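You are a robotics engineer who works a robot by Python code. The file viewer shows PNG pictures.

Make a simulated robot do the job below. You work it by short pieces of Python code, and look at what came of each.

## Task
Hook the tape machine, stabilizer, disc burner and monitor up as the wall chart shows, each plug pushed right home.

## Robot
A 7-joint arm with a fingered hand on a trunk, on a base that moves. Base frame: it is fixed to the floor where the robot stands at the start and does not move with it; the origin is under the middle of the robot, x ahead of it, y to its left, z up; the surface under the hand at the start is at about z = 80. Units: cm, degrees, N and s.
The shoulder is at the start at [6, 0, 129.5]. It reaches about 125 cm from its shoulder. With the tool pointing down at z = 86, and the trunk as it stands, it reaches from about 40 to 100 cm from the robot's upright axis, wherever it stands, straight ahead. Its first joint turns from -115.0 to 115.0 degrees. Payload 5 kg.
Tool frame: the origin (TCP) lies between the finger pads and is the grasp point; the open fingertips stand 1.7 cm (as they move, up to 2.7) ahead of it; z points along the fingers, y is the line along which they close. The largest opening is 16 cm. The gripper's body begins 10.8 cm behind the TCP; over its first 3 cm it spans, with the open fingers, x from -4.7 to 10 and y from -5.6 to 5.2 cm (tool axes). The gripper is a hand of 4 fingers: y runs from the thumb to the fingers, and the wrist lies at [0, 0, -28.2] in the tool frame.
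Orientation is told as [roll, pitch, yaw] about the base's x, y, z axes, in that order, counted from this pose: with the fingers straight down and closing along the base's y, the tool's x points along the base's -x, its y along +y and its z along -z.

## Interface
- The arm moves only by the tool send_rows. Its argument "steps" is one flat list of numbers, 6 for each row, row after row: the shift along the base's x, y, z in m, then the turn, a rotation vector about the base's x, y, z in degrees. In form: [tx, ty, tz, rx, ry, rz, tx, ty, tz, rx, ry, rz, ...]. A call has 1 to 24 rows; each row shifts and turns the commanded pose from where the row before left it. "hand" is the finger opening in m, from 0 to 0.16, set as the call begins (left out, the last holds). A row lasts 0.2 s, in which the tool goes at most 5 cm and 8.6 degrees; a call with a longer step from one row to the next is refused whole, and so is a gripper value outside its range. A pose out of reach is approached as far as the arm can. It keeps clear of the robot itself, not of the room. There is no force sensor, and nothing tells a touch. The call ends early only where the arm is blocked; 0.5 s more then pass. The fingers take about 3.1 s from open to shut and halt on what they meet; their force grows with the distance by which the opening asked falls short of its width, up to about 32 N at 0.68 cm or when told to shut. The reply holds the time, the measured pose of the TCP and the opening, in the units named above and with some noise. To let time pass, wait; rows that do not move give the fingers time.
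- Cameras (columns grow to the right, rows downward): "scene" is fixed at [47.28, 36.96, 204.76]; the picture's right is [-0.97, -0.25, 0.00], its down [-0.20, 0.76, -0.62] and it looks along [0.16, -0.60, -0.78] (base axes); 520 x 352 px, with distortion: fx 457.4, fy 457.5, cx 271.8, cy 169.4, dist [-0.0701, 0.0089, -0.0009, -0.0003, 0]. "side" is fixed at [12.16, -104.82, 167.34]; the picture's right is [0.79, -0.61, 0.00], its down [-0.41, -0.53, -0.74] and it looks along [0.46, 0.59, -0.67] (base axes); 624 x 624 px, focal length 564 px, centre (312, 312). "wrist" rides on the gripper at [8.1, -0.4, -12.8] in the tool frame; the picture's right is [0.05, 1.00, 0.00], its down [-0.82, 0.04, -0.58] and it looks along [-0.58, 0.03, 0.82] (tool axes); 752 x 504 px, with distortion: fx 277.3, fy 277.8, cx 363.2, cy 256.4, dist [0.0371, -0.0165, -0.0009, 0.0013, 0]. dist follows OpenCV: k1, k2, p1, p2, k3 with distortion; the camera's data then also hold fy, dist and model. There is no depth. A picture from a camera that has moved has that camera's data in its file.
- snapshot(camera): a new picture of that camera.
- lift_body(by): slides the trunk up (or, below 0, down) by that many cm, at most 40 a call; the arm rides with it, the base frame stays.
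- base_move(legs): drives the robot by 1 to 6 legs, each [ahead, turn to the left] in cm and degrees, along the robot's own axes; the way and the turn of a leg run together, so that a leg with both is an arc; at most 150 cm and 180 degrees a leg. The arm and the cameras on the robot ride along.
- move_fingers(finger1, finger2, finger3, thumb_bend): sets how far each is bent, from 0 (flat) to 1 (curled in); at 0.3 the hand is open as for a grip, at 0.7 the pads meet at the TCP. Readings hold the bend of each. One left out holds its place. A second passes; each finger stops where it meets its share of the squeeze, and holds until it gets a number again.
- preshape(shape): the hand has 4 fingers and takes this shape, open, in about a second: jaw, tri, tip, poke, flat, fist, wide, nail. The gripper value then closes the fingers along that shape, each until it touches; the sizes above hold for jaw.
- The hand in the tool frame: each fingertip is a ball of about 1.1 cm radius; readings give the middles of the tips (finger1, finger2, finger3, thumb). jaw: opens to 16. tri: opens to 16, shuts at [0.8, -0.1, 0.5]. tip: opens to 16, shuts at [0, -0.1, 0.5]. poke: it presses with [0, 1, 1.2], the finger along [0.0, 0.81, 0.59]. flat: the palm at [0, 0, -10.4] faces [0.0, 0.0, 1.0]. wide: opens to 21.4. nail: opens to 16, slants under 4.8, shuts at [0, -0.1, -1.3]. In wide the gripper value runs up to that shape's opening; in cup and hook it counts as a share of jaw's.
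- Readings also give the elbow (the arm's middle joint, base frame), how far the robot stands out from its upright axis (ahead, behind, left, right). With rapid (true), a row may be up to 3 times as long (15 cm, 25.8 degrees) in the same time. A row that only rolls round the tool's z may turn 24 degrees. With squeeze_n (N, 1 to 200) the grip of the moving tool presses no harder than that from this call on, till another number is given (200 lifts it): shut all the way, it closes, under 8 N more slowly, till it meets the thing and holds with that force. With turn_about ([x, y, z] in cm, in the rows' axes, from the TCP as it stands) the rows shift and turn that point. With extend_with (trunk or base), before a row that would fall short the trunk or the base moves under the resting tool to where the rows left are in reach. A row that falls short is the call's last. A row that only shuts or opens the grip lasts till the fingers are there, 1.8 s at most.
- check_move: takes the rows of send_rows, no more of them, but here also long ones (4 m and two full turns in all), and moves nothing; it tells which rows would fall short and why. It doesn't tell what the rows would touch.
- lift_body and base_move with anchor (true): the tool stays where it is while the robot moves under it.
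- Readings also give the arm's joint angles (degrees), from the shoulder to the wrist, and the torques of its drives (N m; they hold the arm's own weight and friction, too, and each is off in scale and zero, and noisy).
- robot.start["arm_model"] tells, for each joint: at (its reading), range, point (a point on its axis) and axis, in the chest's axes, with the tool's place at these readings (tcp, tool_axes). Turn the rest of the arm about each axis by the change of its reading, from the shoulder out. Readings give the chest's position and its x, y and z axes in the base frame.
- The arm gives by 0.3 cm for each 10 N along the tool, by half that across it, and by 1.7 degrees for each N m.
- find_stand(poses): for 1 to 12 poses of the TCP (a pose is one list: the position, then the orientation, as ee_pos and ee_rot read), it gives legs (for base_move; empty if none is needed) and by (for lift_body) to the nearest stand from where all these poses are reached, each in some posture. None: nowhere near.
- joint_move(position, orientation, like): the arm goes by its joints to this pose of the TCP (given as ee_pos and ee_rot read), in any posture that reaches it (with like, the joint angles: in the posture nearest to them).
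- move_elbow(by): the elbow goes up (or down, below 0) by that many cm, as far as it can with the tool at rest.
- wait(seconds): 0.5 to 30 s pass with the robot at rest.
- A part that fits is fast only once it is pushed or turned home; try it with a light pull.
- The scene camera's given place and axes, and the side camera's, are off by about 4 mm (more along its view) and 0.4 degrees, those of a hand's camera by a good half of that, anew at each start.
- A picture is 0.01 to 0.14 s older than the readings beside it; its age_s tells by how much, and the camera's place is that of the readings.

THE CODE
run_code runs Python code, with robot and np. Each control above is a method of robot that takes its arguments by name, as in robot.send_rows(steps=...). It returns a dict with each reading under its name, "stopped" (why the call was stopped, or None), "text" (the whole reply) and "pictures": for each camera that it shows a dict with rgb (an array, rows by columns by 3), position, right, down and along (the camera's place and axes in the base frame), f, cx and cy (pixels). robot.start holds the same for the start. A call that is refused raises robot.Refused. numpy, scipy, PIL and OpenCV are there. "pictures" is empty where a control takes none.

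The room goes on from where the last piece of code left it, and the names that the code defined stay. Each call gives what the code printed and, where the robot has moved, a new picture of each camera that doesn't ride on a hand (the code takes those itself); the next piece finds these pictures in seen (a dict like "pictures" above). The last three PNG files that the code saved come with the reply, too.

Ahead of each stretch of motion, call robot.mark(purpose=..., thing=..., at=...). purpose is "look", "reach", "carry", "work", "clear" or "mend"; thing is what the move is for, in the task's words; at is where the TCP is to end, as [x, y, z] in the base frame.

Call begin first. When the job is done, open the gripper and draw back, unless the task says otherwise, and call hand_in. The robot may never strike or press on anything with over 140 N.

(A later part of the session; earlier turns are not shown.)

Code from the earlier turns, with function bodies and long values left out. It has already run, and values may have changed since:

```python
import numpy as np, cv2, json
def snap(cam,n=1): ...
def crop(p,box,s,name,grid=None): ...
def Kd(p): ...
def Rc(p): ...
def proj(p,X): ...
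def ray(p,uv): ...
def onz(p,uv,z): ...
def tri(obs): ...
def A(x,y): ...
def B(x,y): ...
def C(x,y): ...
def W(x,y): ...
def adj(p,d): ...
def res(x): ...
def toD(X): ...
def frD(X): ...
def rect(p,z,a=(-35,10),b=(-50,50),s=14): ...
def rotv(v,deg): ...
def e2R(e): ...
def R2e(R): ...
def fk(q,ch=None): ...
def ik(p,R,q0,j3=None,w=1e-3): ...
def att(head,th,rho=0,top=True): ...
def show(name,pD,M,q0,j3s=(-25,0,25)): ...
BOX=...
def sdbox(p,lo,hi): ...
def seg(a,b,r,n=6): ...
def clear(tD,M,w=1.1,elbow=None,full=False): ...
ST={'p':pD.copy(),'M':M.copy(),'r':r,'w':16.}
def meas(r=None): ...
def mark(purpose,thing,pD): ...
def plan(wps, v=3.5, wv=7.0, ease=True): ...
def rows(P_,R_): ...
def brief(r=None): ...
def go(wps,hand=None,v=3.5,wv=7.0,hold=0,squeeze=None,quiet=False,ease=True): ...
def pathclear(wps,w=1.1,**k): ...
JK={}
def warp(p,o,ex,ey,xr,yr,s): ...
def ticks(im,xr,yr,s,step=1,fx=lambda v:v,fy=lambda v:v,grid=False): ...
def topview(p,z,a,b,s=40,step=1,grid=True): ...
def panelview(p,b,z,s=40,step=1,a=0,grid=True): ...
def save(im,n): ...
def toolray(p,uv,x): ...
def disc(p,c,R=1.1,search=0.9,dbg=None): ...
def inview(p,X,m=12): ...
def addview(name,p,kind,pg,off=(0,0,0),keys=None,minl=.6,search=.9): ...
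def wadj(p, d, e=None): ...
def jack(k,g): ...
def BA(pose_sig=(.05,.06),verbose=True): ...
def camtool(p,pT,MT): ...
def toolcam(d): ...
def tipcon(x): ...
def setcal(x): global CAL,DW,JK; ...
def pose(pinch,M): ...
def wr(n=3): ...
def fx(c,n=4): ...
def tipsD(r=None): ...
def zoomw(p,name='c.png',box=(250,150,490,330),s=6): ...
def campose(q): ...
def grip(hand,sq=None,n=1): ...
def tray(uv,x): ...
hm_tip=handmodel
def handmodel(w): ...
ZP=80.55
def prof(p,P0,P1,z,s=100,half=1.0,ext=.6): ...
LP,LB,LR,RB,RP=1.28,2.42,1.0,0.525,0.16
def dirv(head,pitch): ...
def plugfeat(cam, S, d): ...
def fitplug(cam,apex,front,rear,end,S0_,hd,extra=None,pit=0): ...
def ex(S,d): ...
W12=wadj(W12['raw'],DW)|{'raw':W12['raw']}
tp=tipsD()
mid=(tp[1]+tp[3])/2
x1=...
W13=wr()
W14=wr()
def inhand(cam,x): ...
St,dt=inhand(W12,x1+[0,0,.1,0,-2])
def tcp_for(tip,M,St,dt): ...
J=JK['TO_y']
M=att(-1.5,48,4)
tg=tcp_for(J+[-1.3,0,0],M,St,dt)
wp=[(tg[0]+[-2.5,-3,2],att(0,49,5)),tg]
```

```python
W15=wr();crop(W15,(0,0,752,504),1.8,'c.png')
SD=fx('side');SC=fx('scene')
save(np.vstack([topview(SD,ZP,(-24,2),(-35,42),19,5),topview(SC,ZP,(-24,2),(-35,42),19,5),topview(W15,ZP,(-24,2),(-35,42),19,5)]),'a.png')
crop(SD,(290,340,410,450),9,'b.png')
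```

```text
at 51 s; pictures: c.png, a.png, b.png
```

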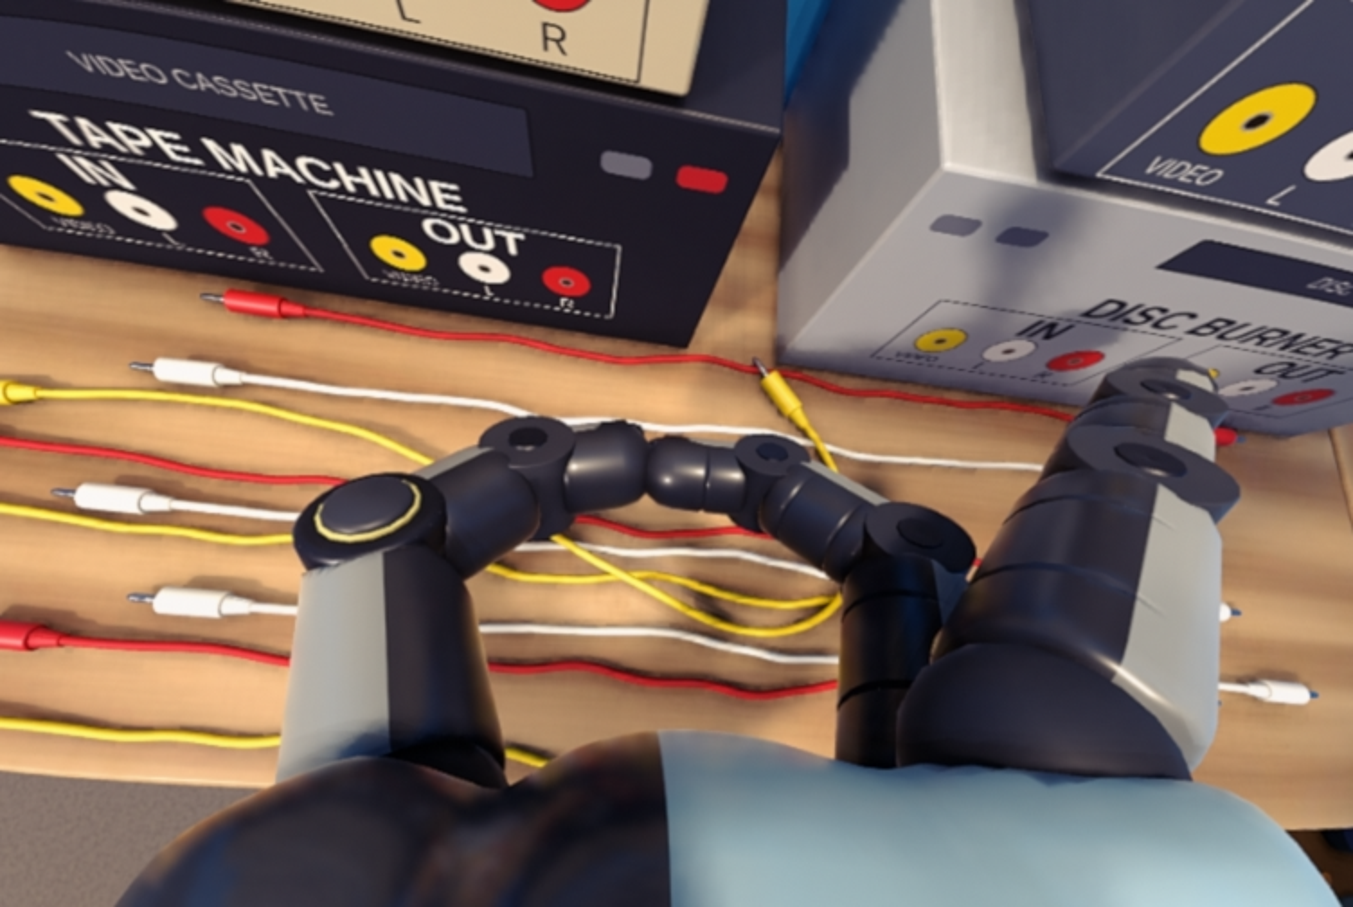

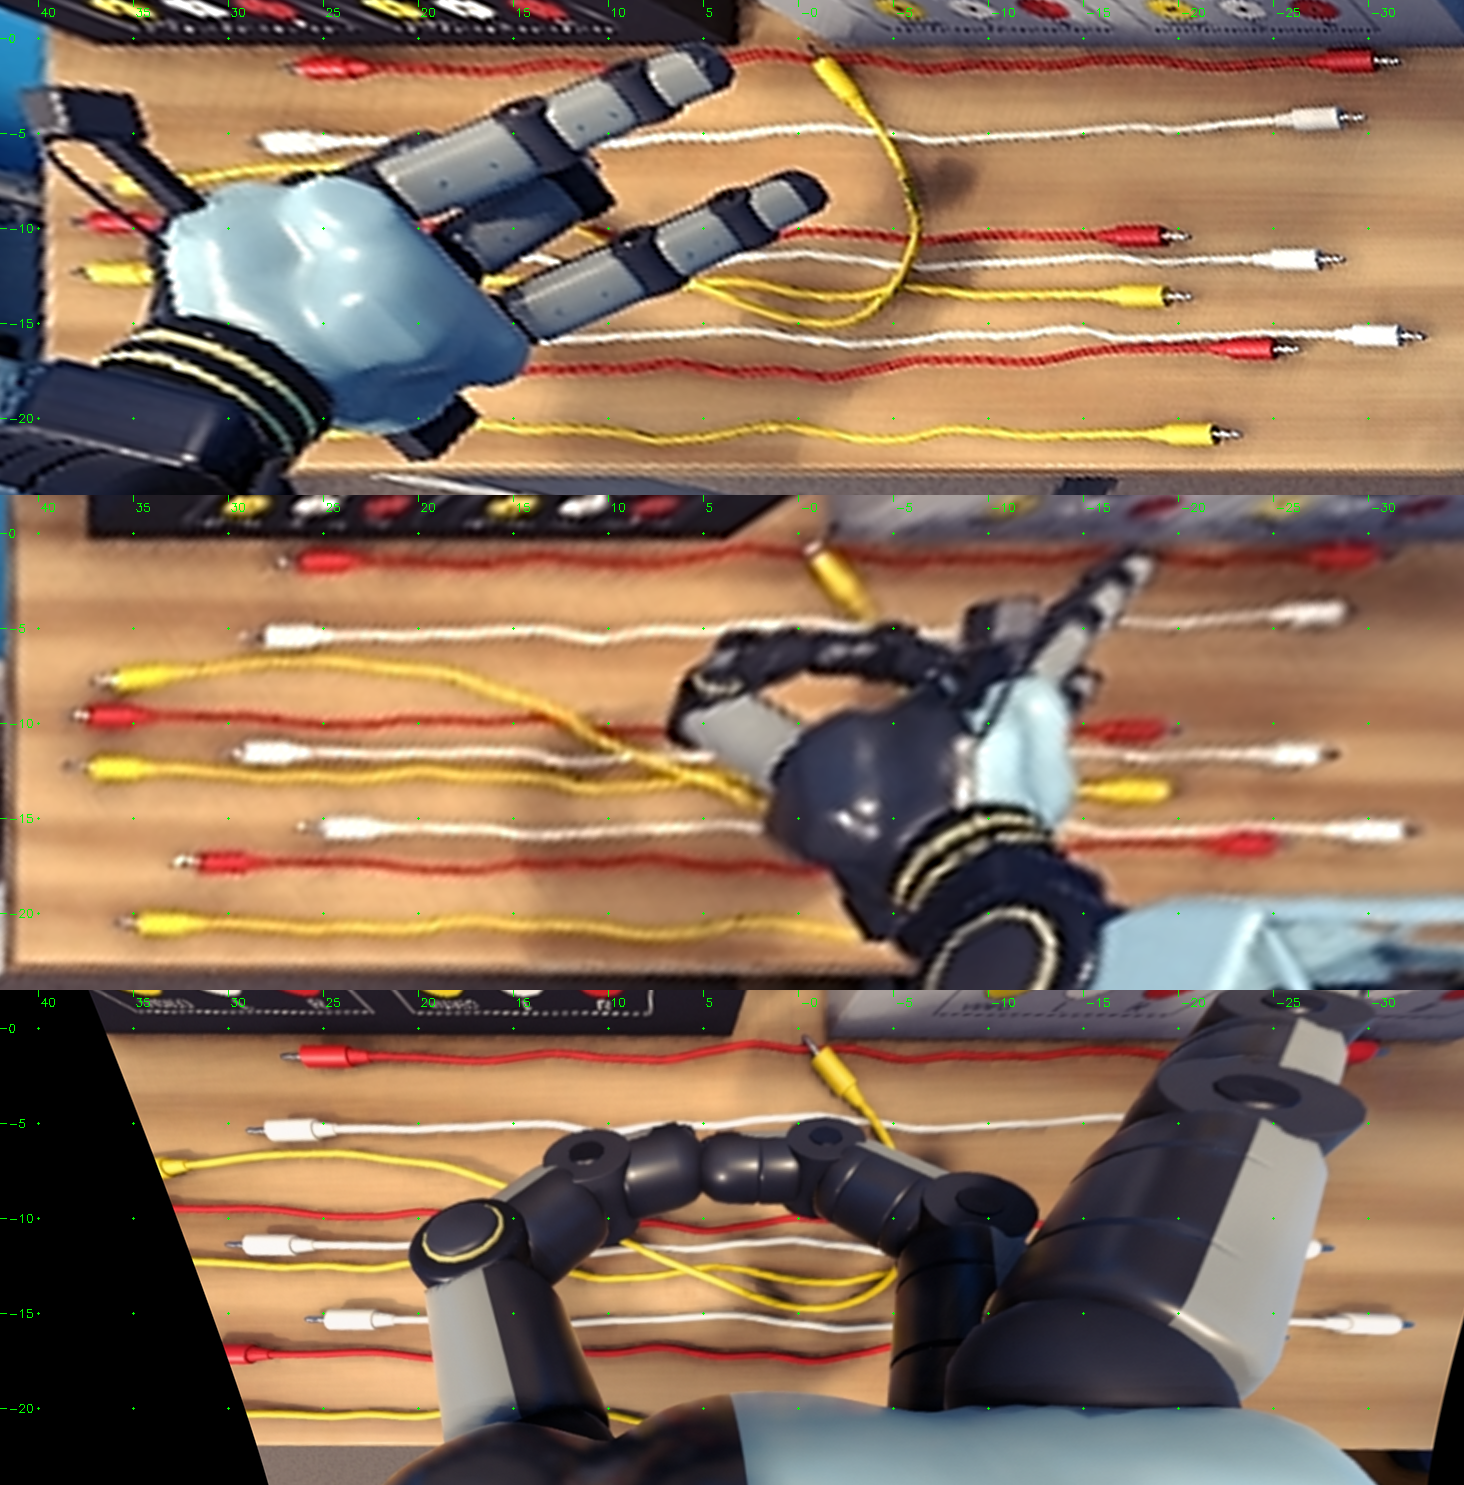

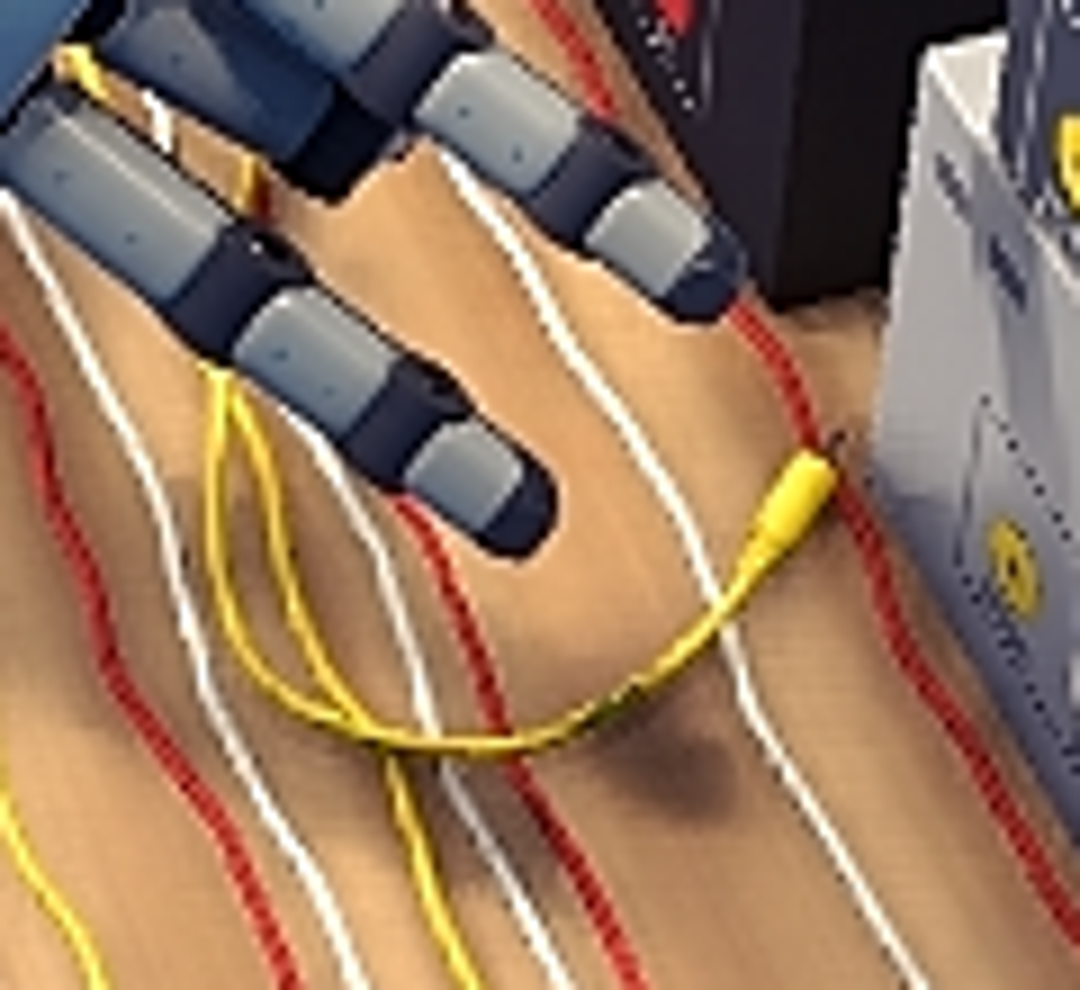

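```python
mark('mend','right plug of the inner yellow lead',ST['p'])
robot.send_rows(steps=[0.]*6,squeeze_n=200)
ST['r']=robot.move_fingers(finger1=1.0,finger3=1.0,finger2=0.64,thumb_bend=0.64);brief()
W16=wr();crop(W16,(0,0,752,504),1.8,'c.png')
p=fx('side');crop(p,(250,270,400,420),7,'b.png')
```

```text
t 52.9 tcp [-8.89  5.82 90.04] err [ 0.1  -0.01 -0.14] rot err [0.02 0.23 0.07] w 7.61 stop None
  q [63.2, 58.8, 19.1, 117.1, -20.4, -37.8, 64.7] tq [-0.39, -44.3, 7.71, -4.71, -0.22, -1.62, -0.13] 
  tips [[3.06, 6.68, 1.58], [0.02, 1.43, 0.07], [-3.02, 7.07, 1.33], [-0.04, -1.69, -0.15]] bend [0.39, 0.7, 0.39, 0.64]
at 53 s; pictures: scene, side, c.png, b.png
```

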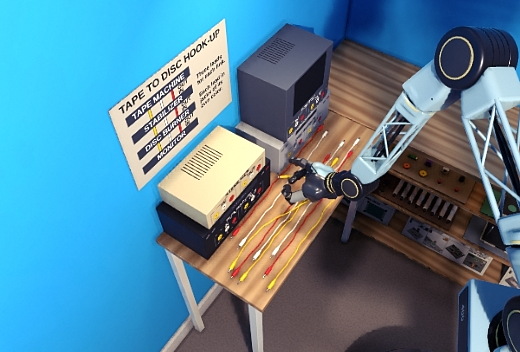

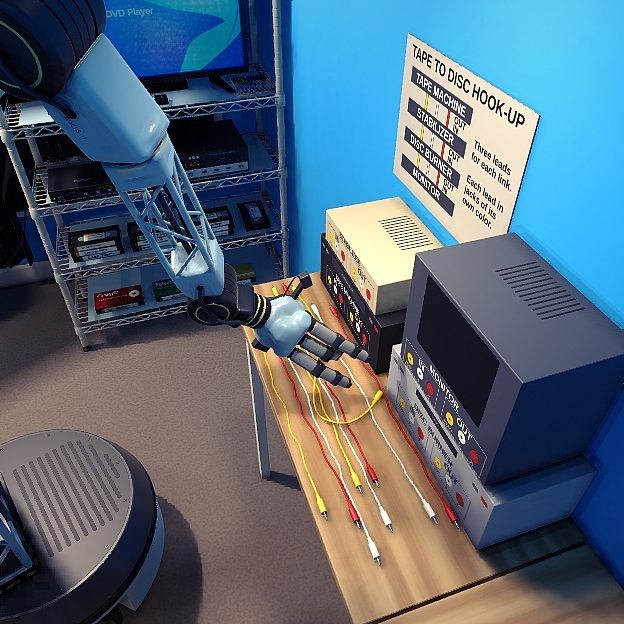

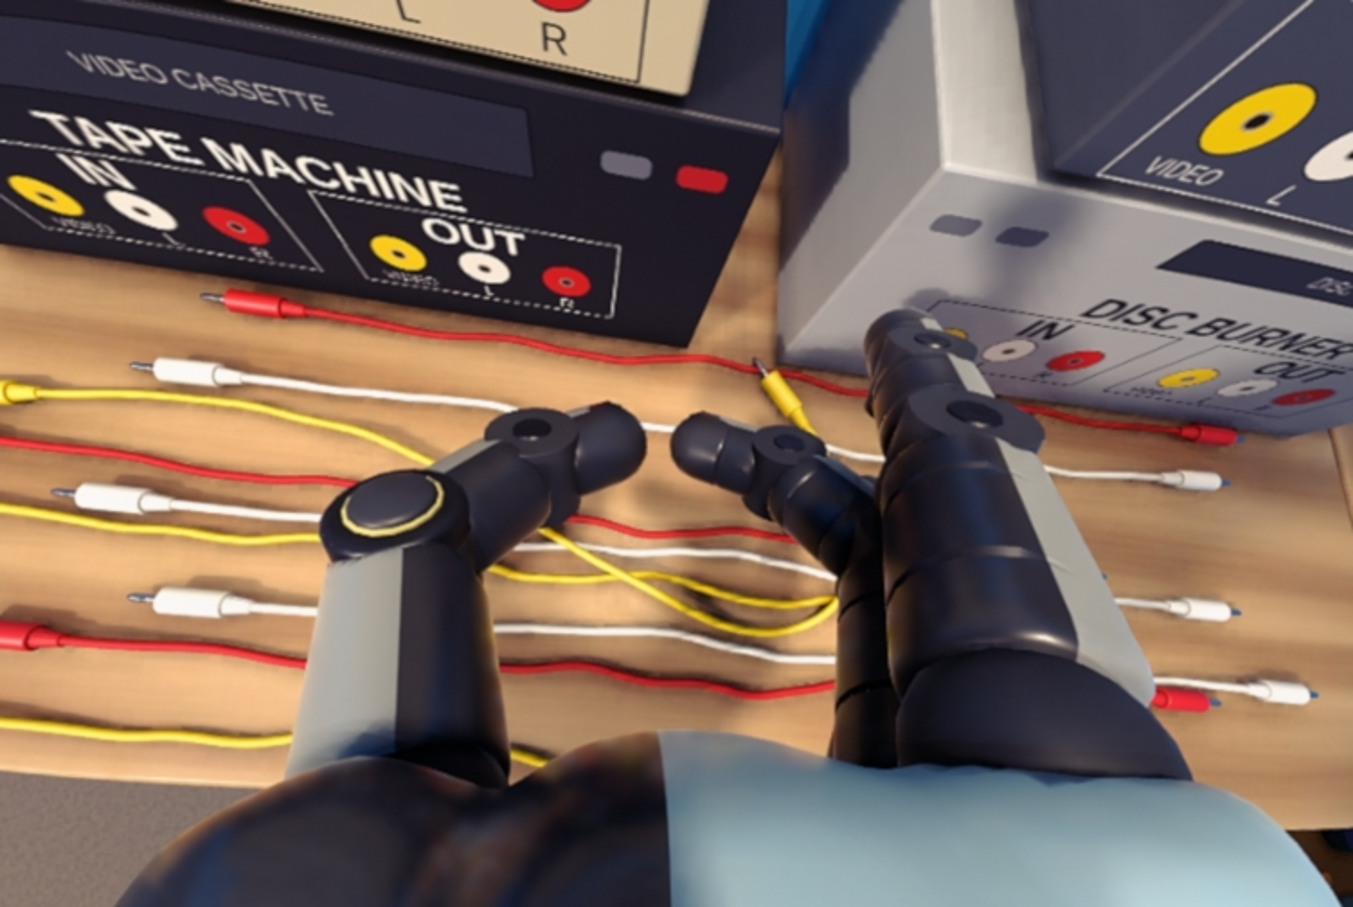

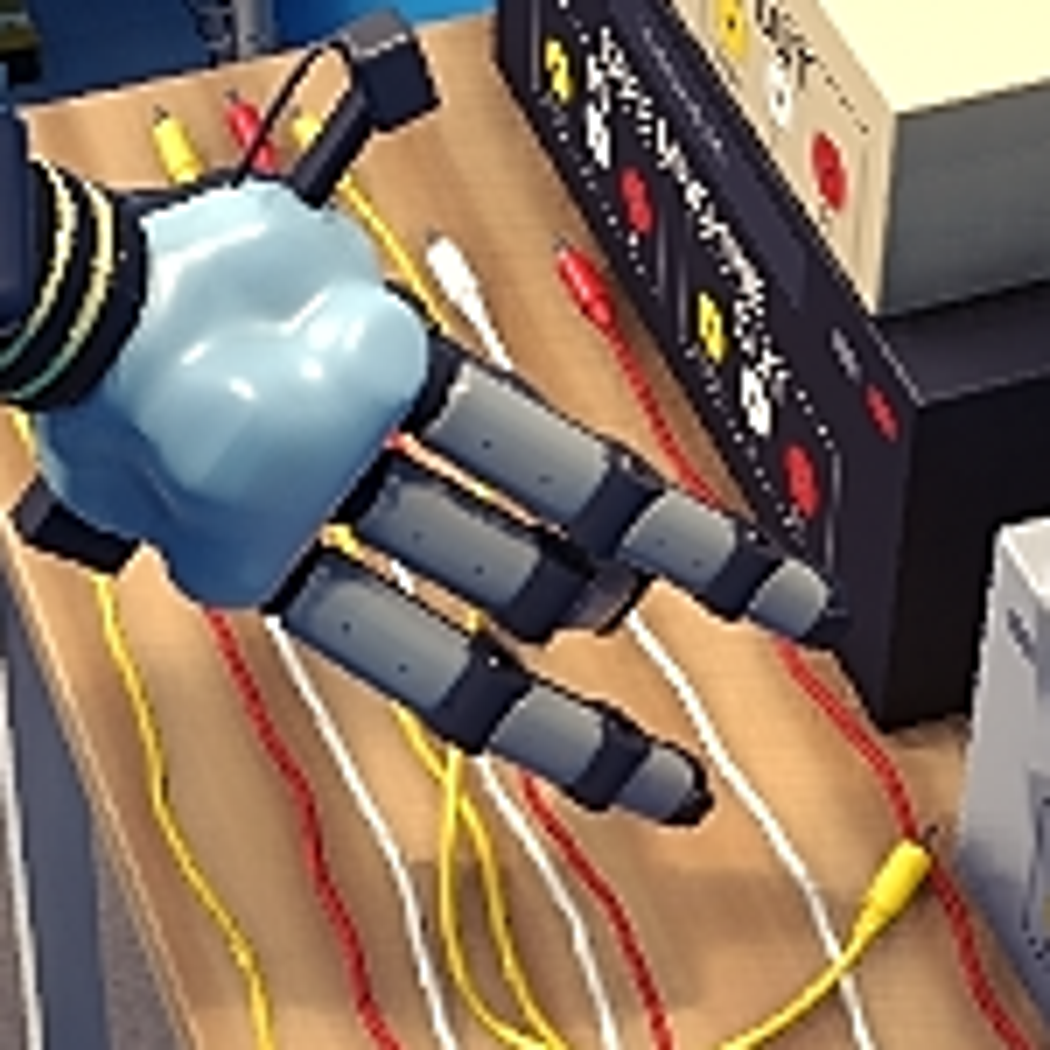

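```python
ST['r']=robot.wait(seconds=2.0);brief()
if ST['r']['bend'][0]<0.6:
    ST['r']=robot.move_fingers(finger1=1.0,finger3=1.0);brief()
    ST['r']=robot.move_fingers(finger1=1.0,finger3=1.0);brief()
W16=wr();crop(W16,(0,0,752,504),1.8,'c.png')
p=fx('side');crop(p,(250,270,400,420),7,'b.png')
```

```text
t 54.9 tcp [-8.89  5.82 90.04] err [ 0.1  -0.01 -0.14] rot err [0.02 0.23 0.07] w 2.08 stop None
  q [63.2, 58.8, 19.1, 117.1, -20.3, -37.8, 64.7] tq [-0.09, -43.9, 8.04, -4.09, -0.14, -1.51, -0.07] 
  tips [[2.94, -0.6, 0.44], [0.03, 2.15, 0.59], [-3.02, -1.69, -0.94], [-0.05, -2.58, 0.43]] bend [0.75, 0.64, 0.82, 0.64]
at 55 s; pictures: scene, side, c.png, b.png
```

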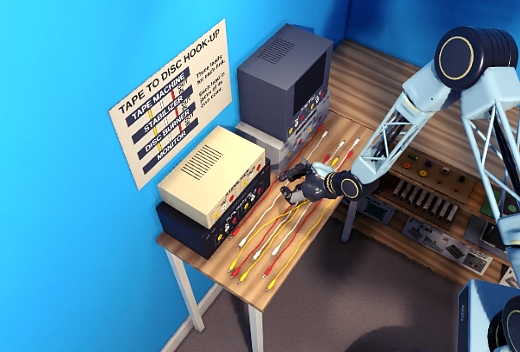

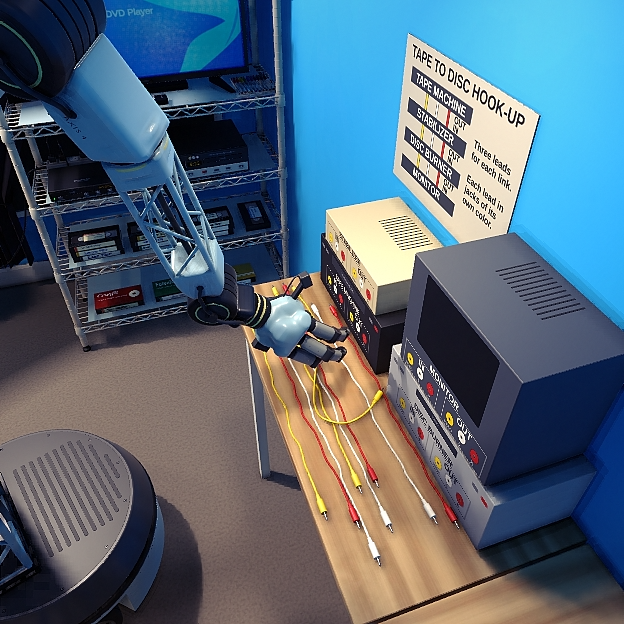

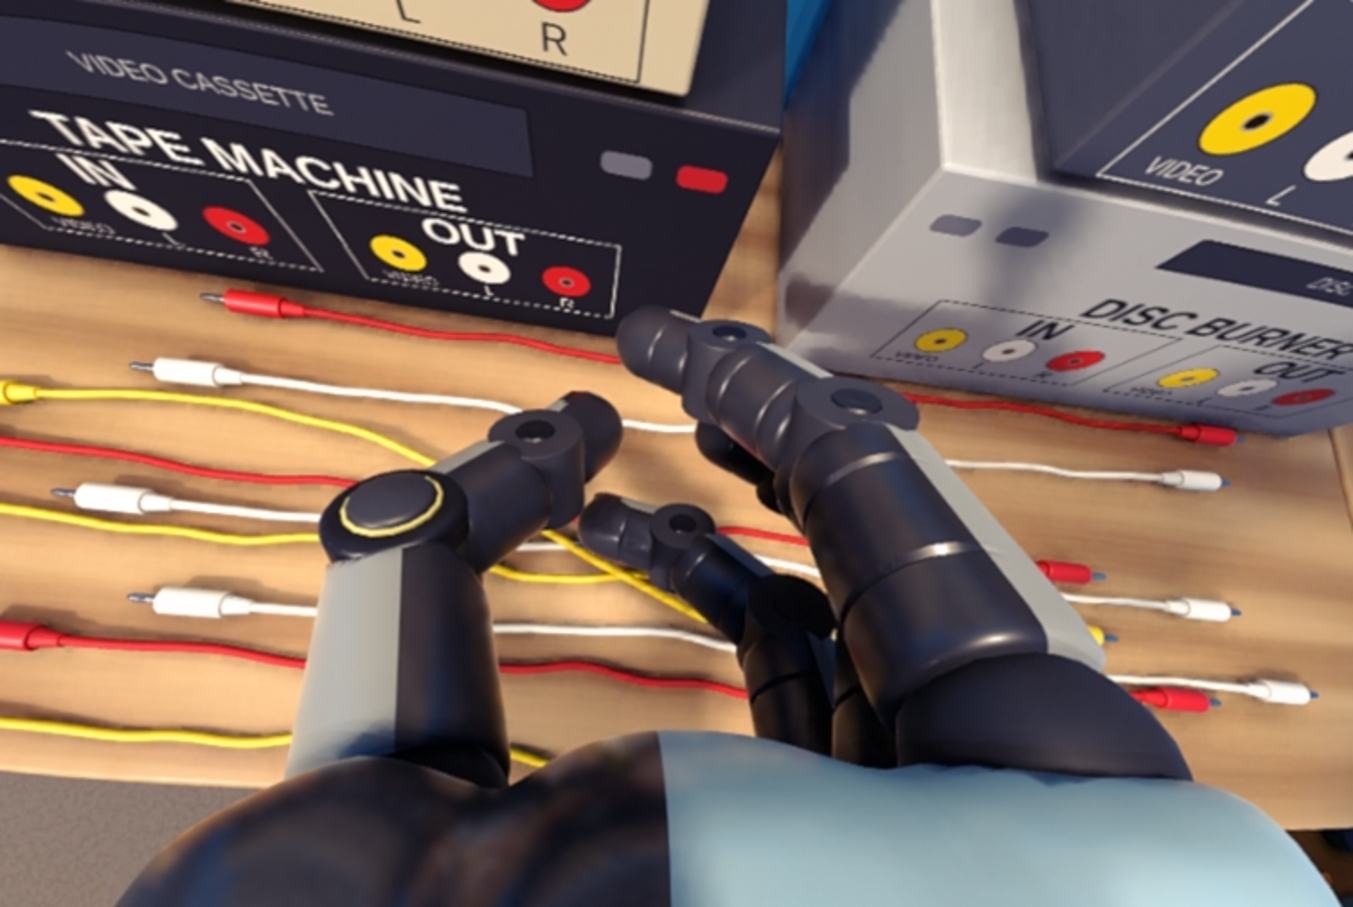

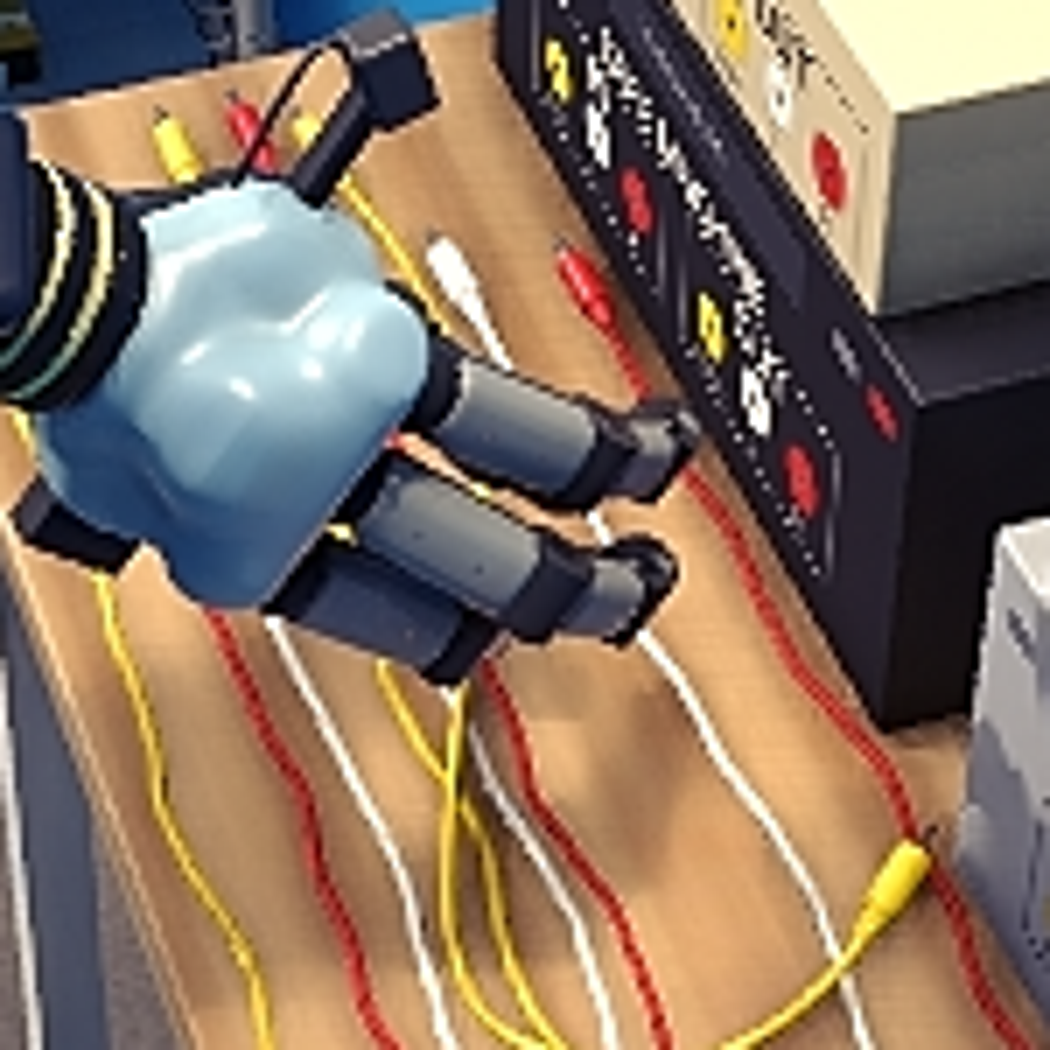

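```python
ST['r']=robot.wait(seconds=1.6);brief()
W16=wr();crop(W16,(150,100,600,450),2.5,'c.png',20)
```

```text
t 56.5 tcp [-8.89  5.82 90.04] err [ 0.1  -0.01 -0.14] rot err [0.02 0.23 0.07] w 2.33 stop None
  q [63.2, 58.8, 19.1, 117.1, -20.3, -37.8, 64.7] tq [-1.13, -44.16, 7.83, -3.86, -0.17, -1.61, 0.06] 
  tips [[2.99, -2.27, -1.9], [0.03, 2.15, 0.59], [-2.95, -2.62, -3.29], [-0.05, -2.58, 0.43]] bend [0.86, 0.64, 0.92, 0.64]
at 57 s; pictures: scene, side, c.png
```

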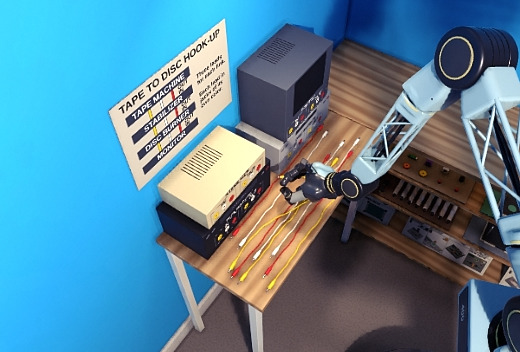

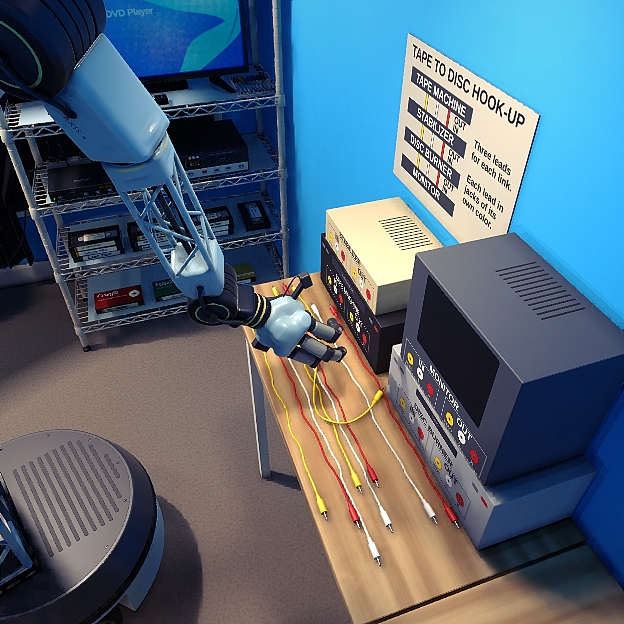

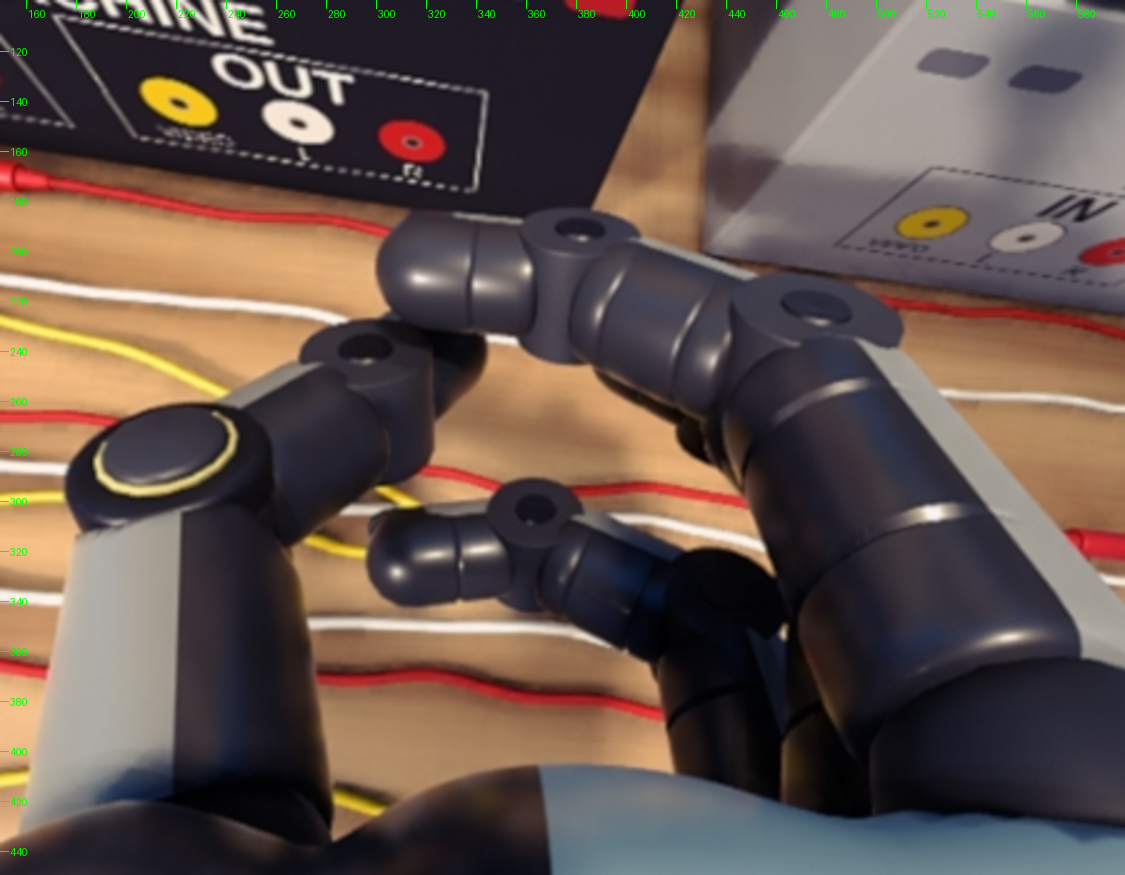

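```python
ZT=80.08;ZP=ZT+.53
save(np.hstack([topview(W15,ZP,(-16,2),(-9,4),45),topview(SD,ZP,(-16,2),(-9,4),45)]),'a.png')
```

```text
at 57 s; pictures: a.png
```

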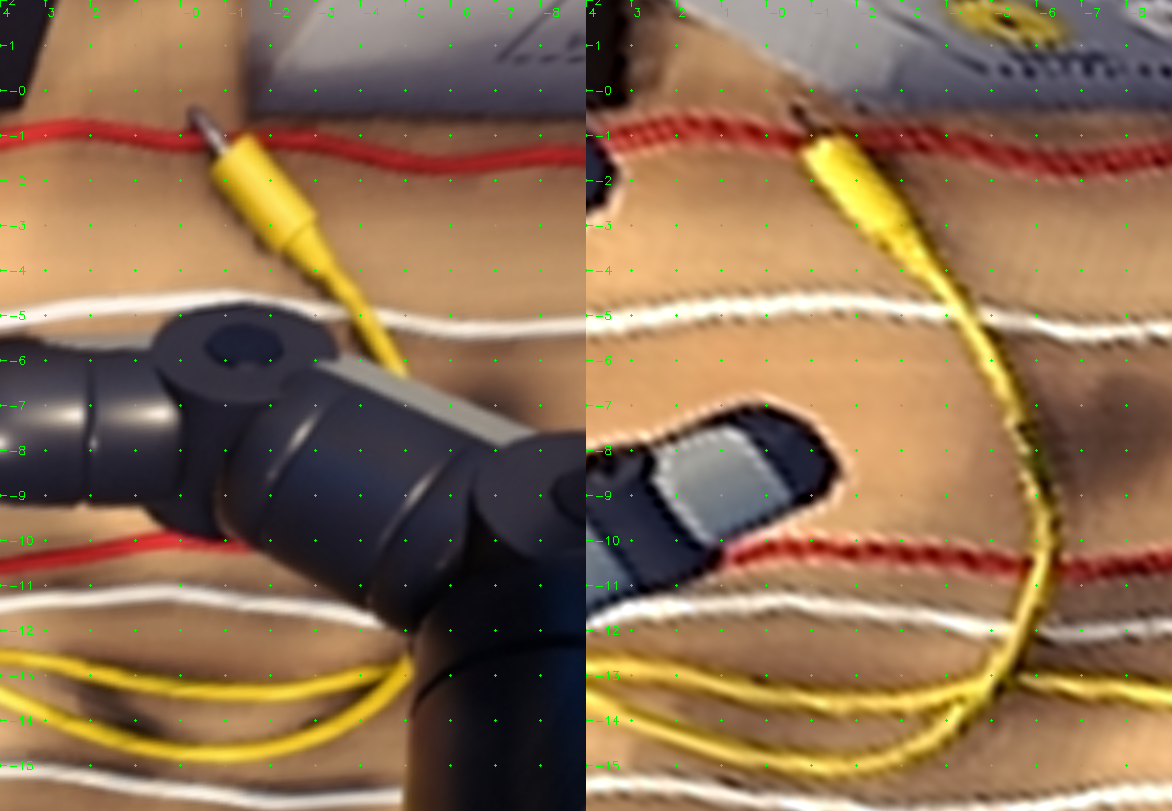

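```python
hm_nail=handmodel
def hm_curl(w,f1curl=False):
    m=hm_tip(w)
    cur=lambda x:np.array(seg([x,4,-11.3],[x,3.1,-5.0],1.25)+seg([x,3.1,-5.0],[x,-.2,-3.3],1.15)+seg([x,-.2,-3.3],[x,-2.6,-3.4],1.1))
    m['f3']=cur(-3)
    if f1curl: m['f1']=cur(3)+[0,0,.8,0]
    h=w/2+1.1
    m['thumb']=np.vstack([m['thumb'],seg([-.45,-h-.5,1.6],[.45,-h-.5,1.6],.2,2)]);m['f2']=np.vstack([m['f2'],seg([-.45,h,1.9],[.45,h,1.9],.2,2)])
    return m
handmodel=lambda w:hm_curl(w,True)
PIN=np.array([0,-0.12,0.55])
BOX['table'][1][2]=ZT
M=att(28,50,0)
wp=[pose([-6,-2.6,86],att(22,50,2)),pose([-2.85,-2.3,83.2],M),pose([-2.85,-2.3,81.45],M)]
print(pathclear(wp,1.4,v=1.5))
mark('mend','right plug of the inner yellow lead',wp[-1][0])
ST['r']=robot.move_fingers(finger2=0.672,thumb_bend=0.668);brief()
go(wp[:2],v=2.5)
W17=wr();crop(W17,(200,130,560,400),3.5,'c.png',20)
```

```text
(13, [('f2/table', -0.0), ('f2/burn', 0.2), ('thumb/table', 0.2), ('f3/table', 0.4), ('f1/burn', 1.2), ('thumb/burn', 2.3)])
t 57.8 tcp [-8.89  5.81 90.05] err [ 0.11 -0.02 -0.13] rot err [0.02 0.23 0.07] w 3.69 stop None
  q [63.2, 58.8, 19.1, 117.1, -20.3, -37.8, 64.7] tq [-0.19, -44.3, 7.07, -4.66, -0.17, -1.49, -0.03] 
  tips [[2.97, -2.56, -4.05], [-0.08, 1.67, 0.58], [-3.03, -2.49, -5.18], [-0.03, -1.84, 0.07]] bend [0.95, 0.67, 1.0, 0.39]
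t 60.3 tcp [-3.29 -2.83 83.61] err [-0.13 -0.22  0.06] rot err [-0.08 -0.27 -0.12] w 4.24 stop None
  q [75.0, 74.5, 25.6, 85.8, -111.3, -26.3, 126.5] tq [-0.48, -50.94, 11.67, -7.31, 0.77, -1.26, -0.13] 
  tips [[3.01, -2.51, -5.25], [0.03, 1.57, 0.55], [-3.03, -2.49, -5.18], [-0.02, -1.15, -0.57]] bend [1.0, 0.67, 1.0, 0.67]
at 60 s; pictures: scene, side, c.png
```

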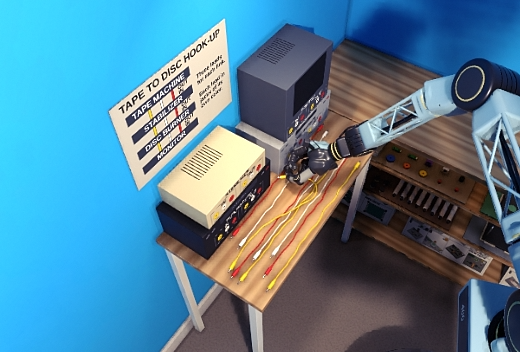

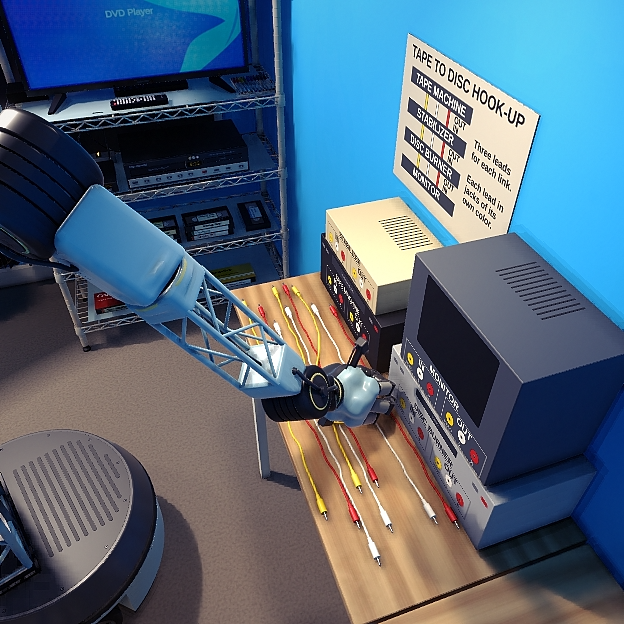

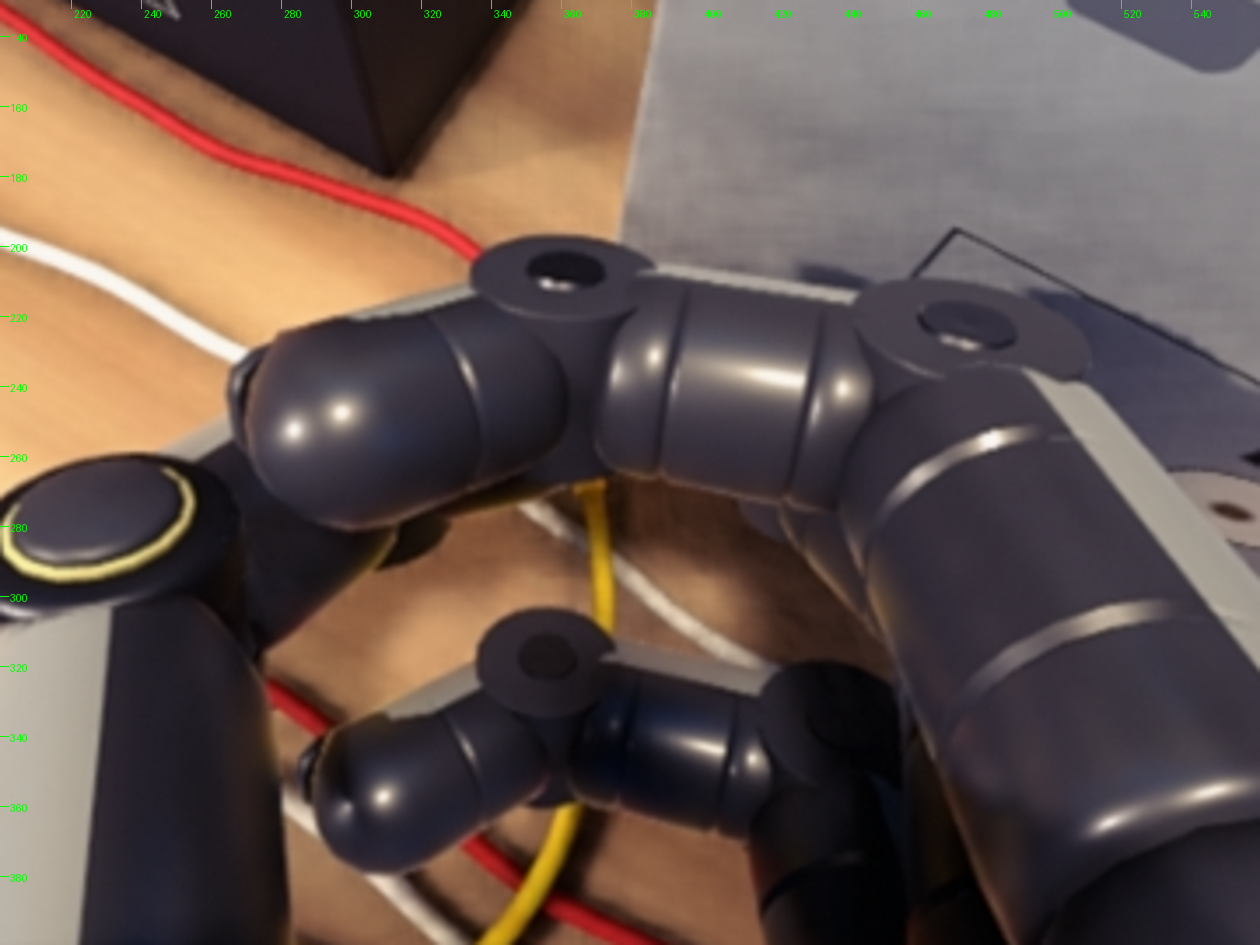

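```python
def midtool(r=None):
    t=np.array((r or ST['r'])['fingertips']);return (t[1]+t[3])/2
M=att(25,50,12)
PIN=midtool();print(PIN)
go([pose([-2.85,-2.3,82.3],M)],v=1,wv=4)
print(tipsD())
W17=wr();crop(W17,(200,130,560,400),3,'c.png',20)
p=fx('scene');crop(p,(250,140,330,210),10,'b.png')
```

```text
[ 0.    0.21 -0.01]
t 62.0 tcp [-2.98 -1.91 82.19] err [-0.05  0.21 -0.06] rot err [ 0.27 -0.13  0.04] w 4.24 stop None
  q [82.0, 78.8, 36.8, 92.5, -72.4, -13.7, 72.9] tq [-0.04, -48.35, 14.35, -3.91, 0.34, -1.66, -0.07] 
  tips [[3.01, -2.51, -5.25], [0.03, 1.57, 0.55], [-3.03, -2.49, -5.18], [-0.02, -1.15, -0.57]] bend [1.0, 0.67, 1.0, 0.67]
[[-6.43  0.48 87.23]
 [-1.91 -3.17 82.19]
 [-9.46 -2.02 82.64]
 [-3.9  -1.01 82.3 ]]
at 62 s; pictures: scene, side, c.png, b.png
```

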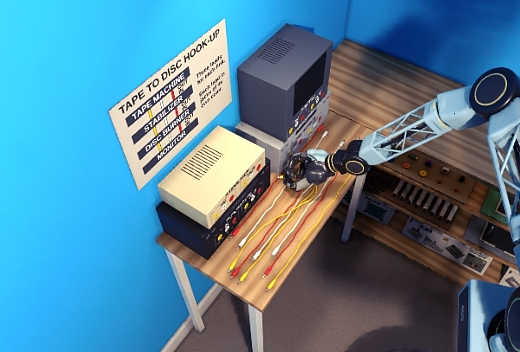

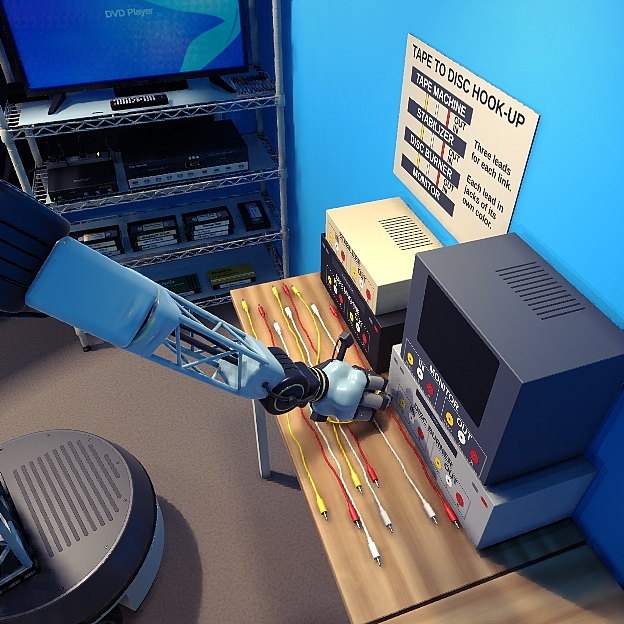

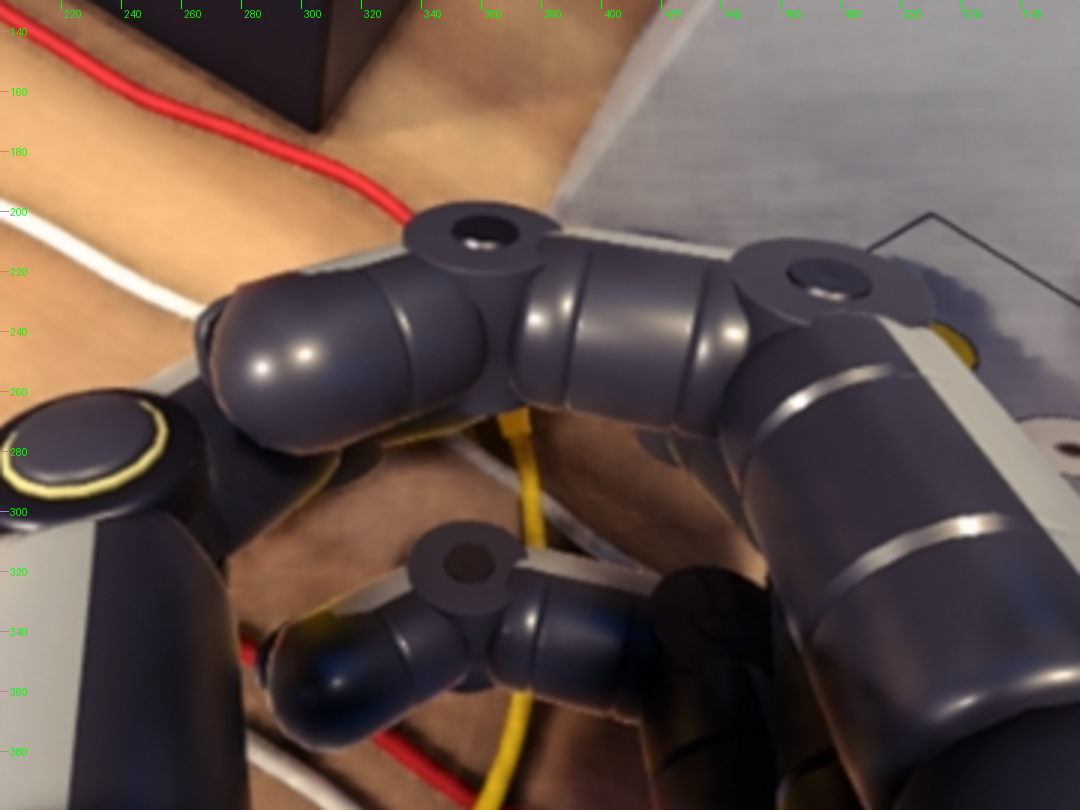

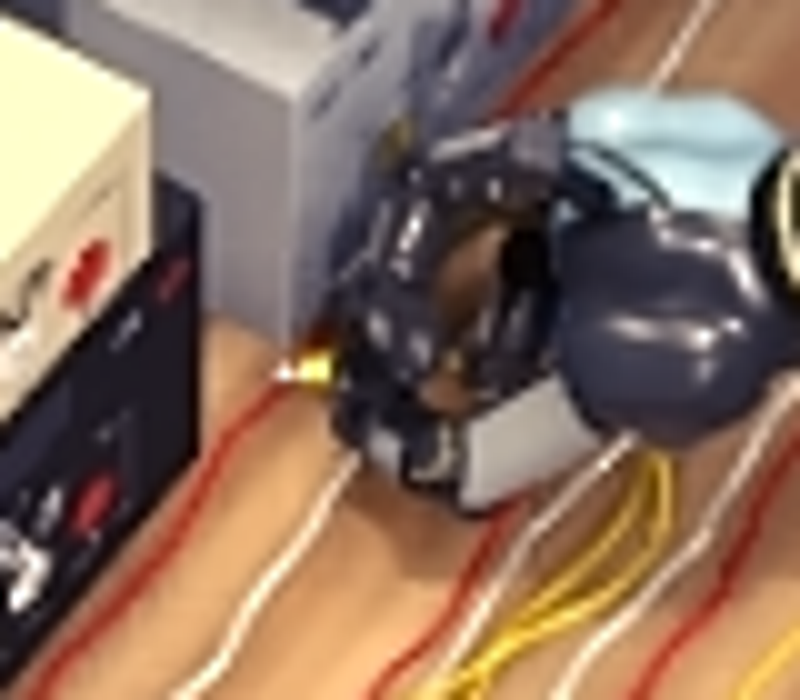

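```python
go([pose([-2.9,-2.35,81.3],M)],v=0.5,squeeze=6)
print(tipsD())
ST['r']=robot.move_fingers(finger2=0.74);brief();print(tipsD())
W17=wr();crop(W17,(200,130,560,400),3,'c.png',20)
```

```text
t 63.3 tcp [-2.88 -2.11 81.26] err [0.1  0.05 0.01] rot err [ 0.27 -0.13 -0.06] w 4.22 stop None
  q [81.8, 79.8, 36.7, 91.5, -72.9, -13.8, 73.0] tq [-0.64, -46.24, 13.91, -3.14, 0.04, -1.04, 0.01] 
  tips [[3.01, -2.51, -5.25], [-0.05, 1.72, 0.6], [-3.03, -2.49, -5.18], [0.02, -1.05, -0.65]] bend [1.0, 0.67, 1.0, 0.67]
[[-6.32  0.28 86.3 ]
 [-1.75 -3.54 81.2 ]
 [-9.36 -2.21 81.71]
 [-3.79 -1.31 81.47]]
t 64.4 tcp [-2.88 -2.07 81.23] err [ 0.11  0.09 -0.02] rot err [ 0.27 -0.13 -0.06] w 4.1 stop None
  q [81.8, 79.8, 36.7, 91.5, -72.7, -13.8, 72.9] tq [0.42, -46.24, 13.34, -3.85, 0.06, -0.93, -0.05] 
  tips [[3.01, -2.51, -5.25], [0.0, 1.66, 0.54], [-3.03, -2.49, -5.18], [0.02, -1.12, -0.74]] bend [1.0, 0.68, 1.0, 0.66]
[[-6.31  0.32 86.27]
 [-1.79 -3.43 81.23]
 [-9.36 -2.17 81.68]
 [-3.88 -1.22 81.48]]
at 64 s; pictures: scene, side, c.png
```

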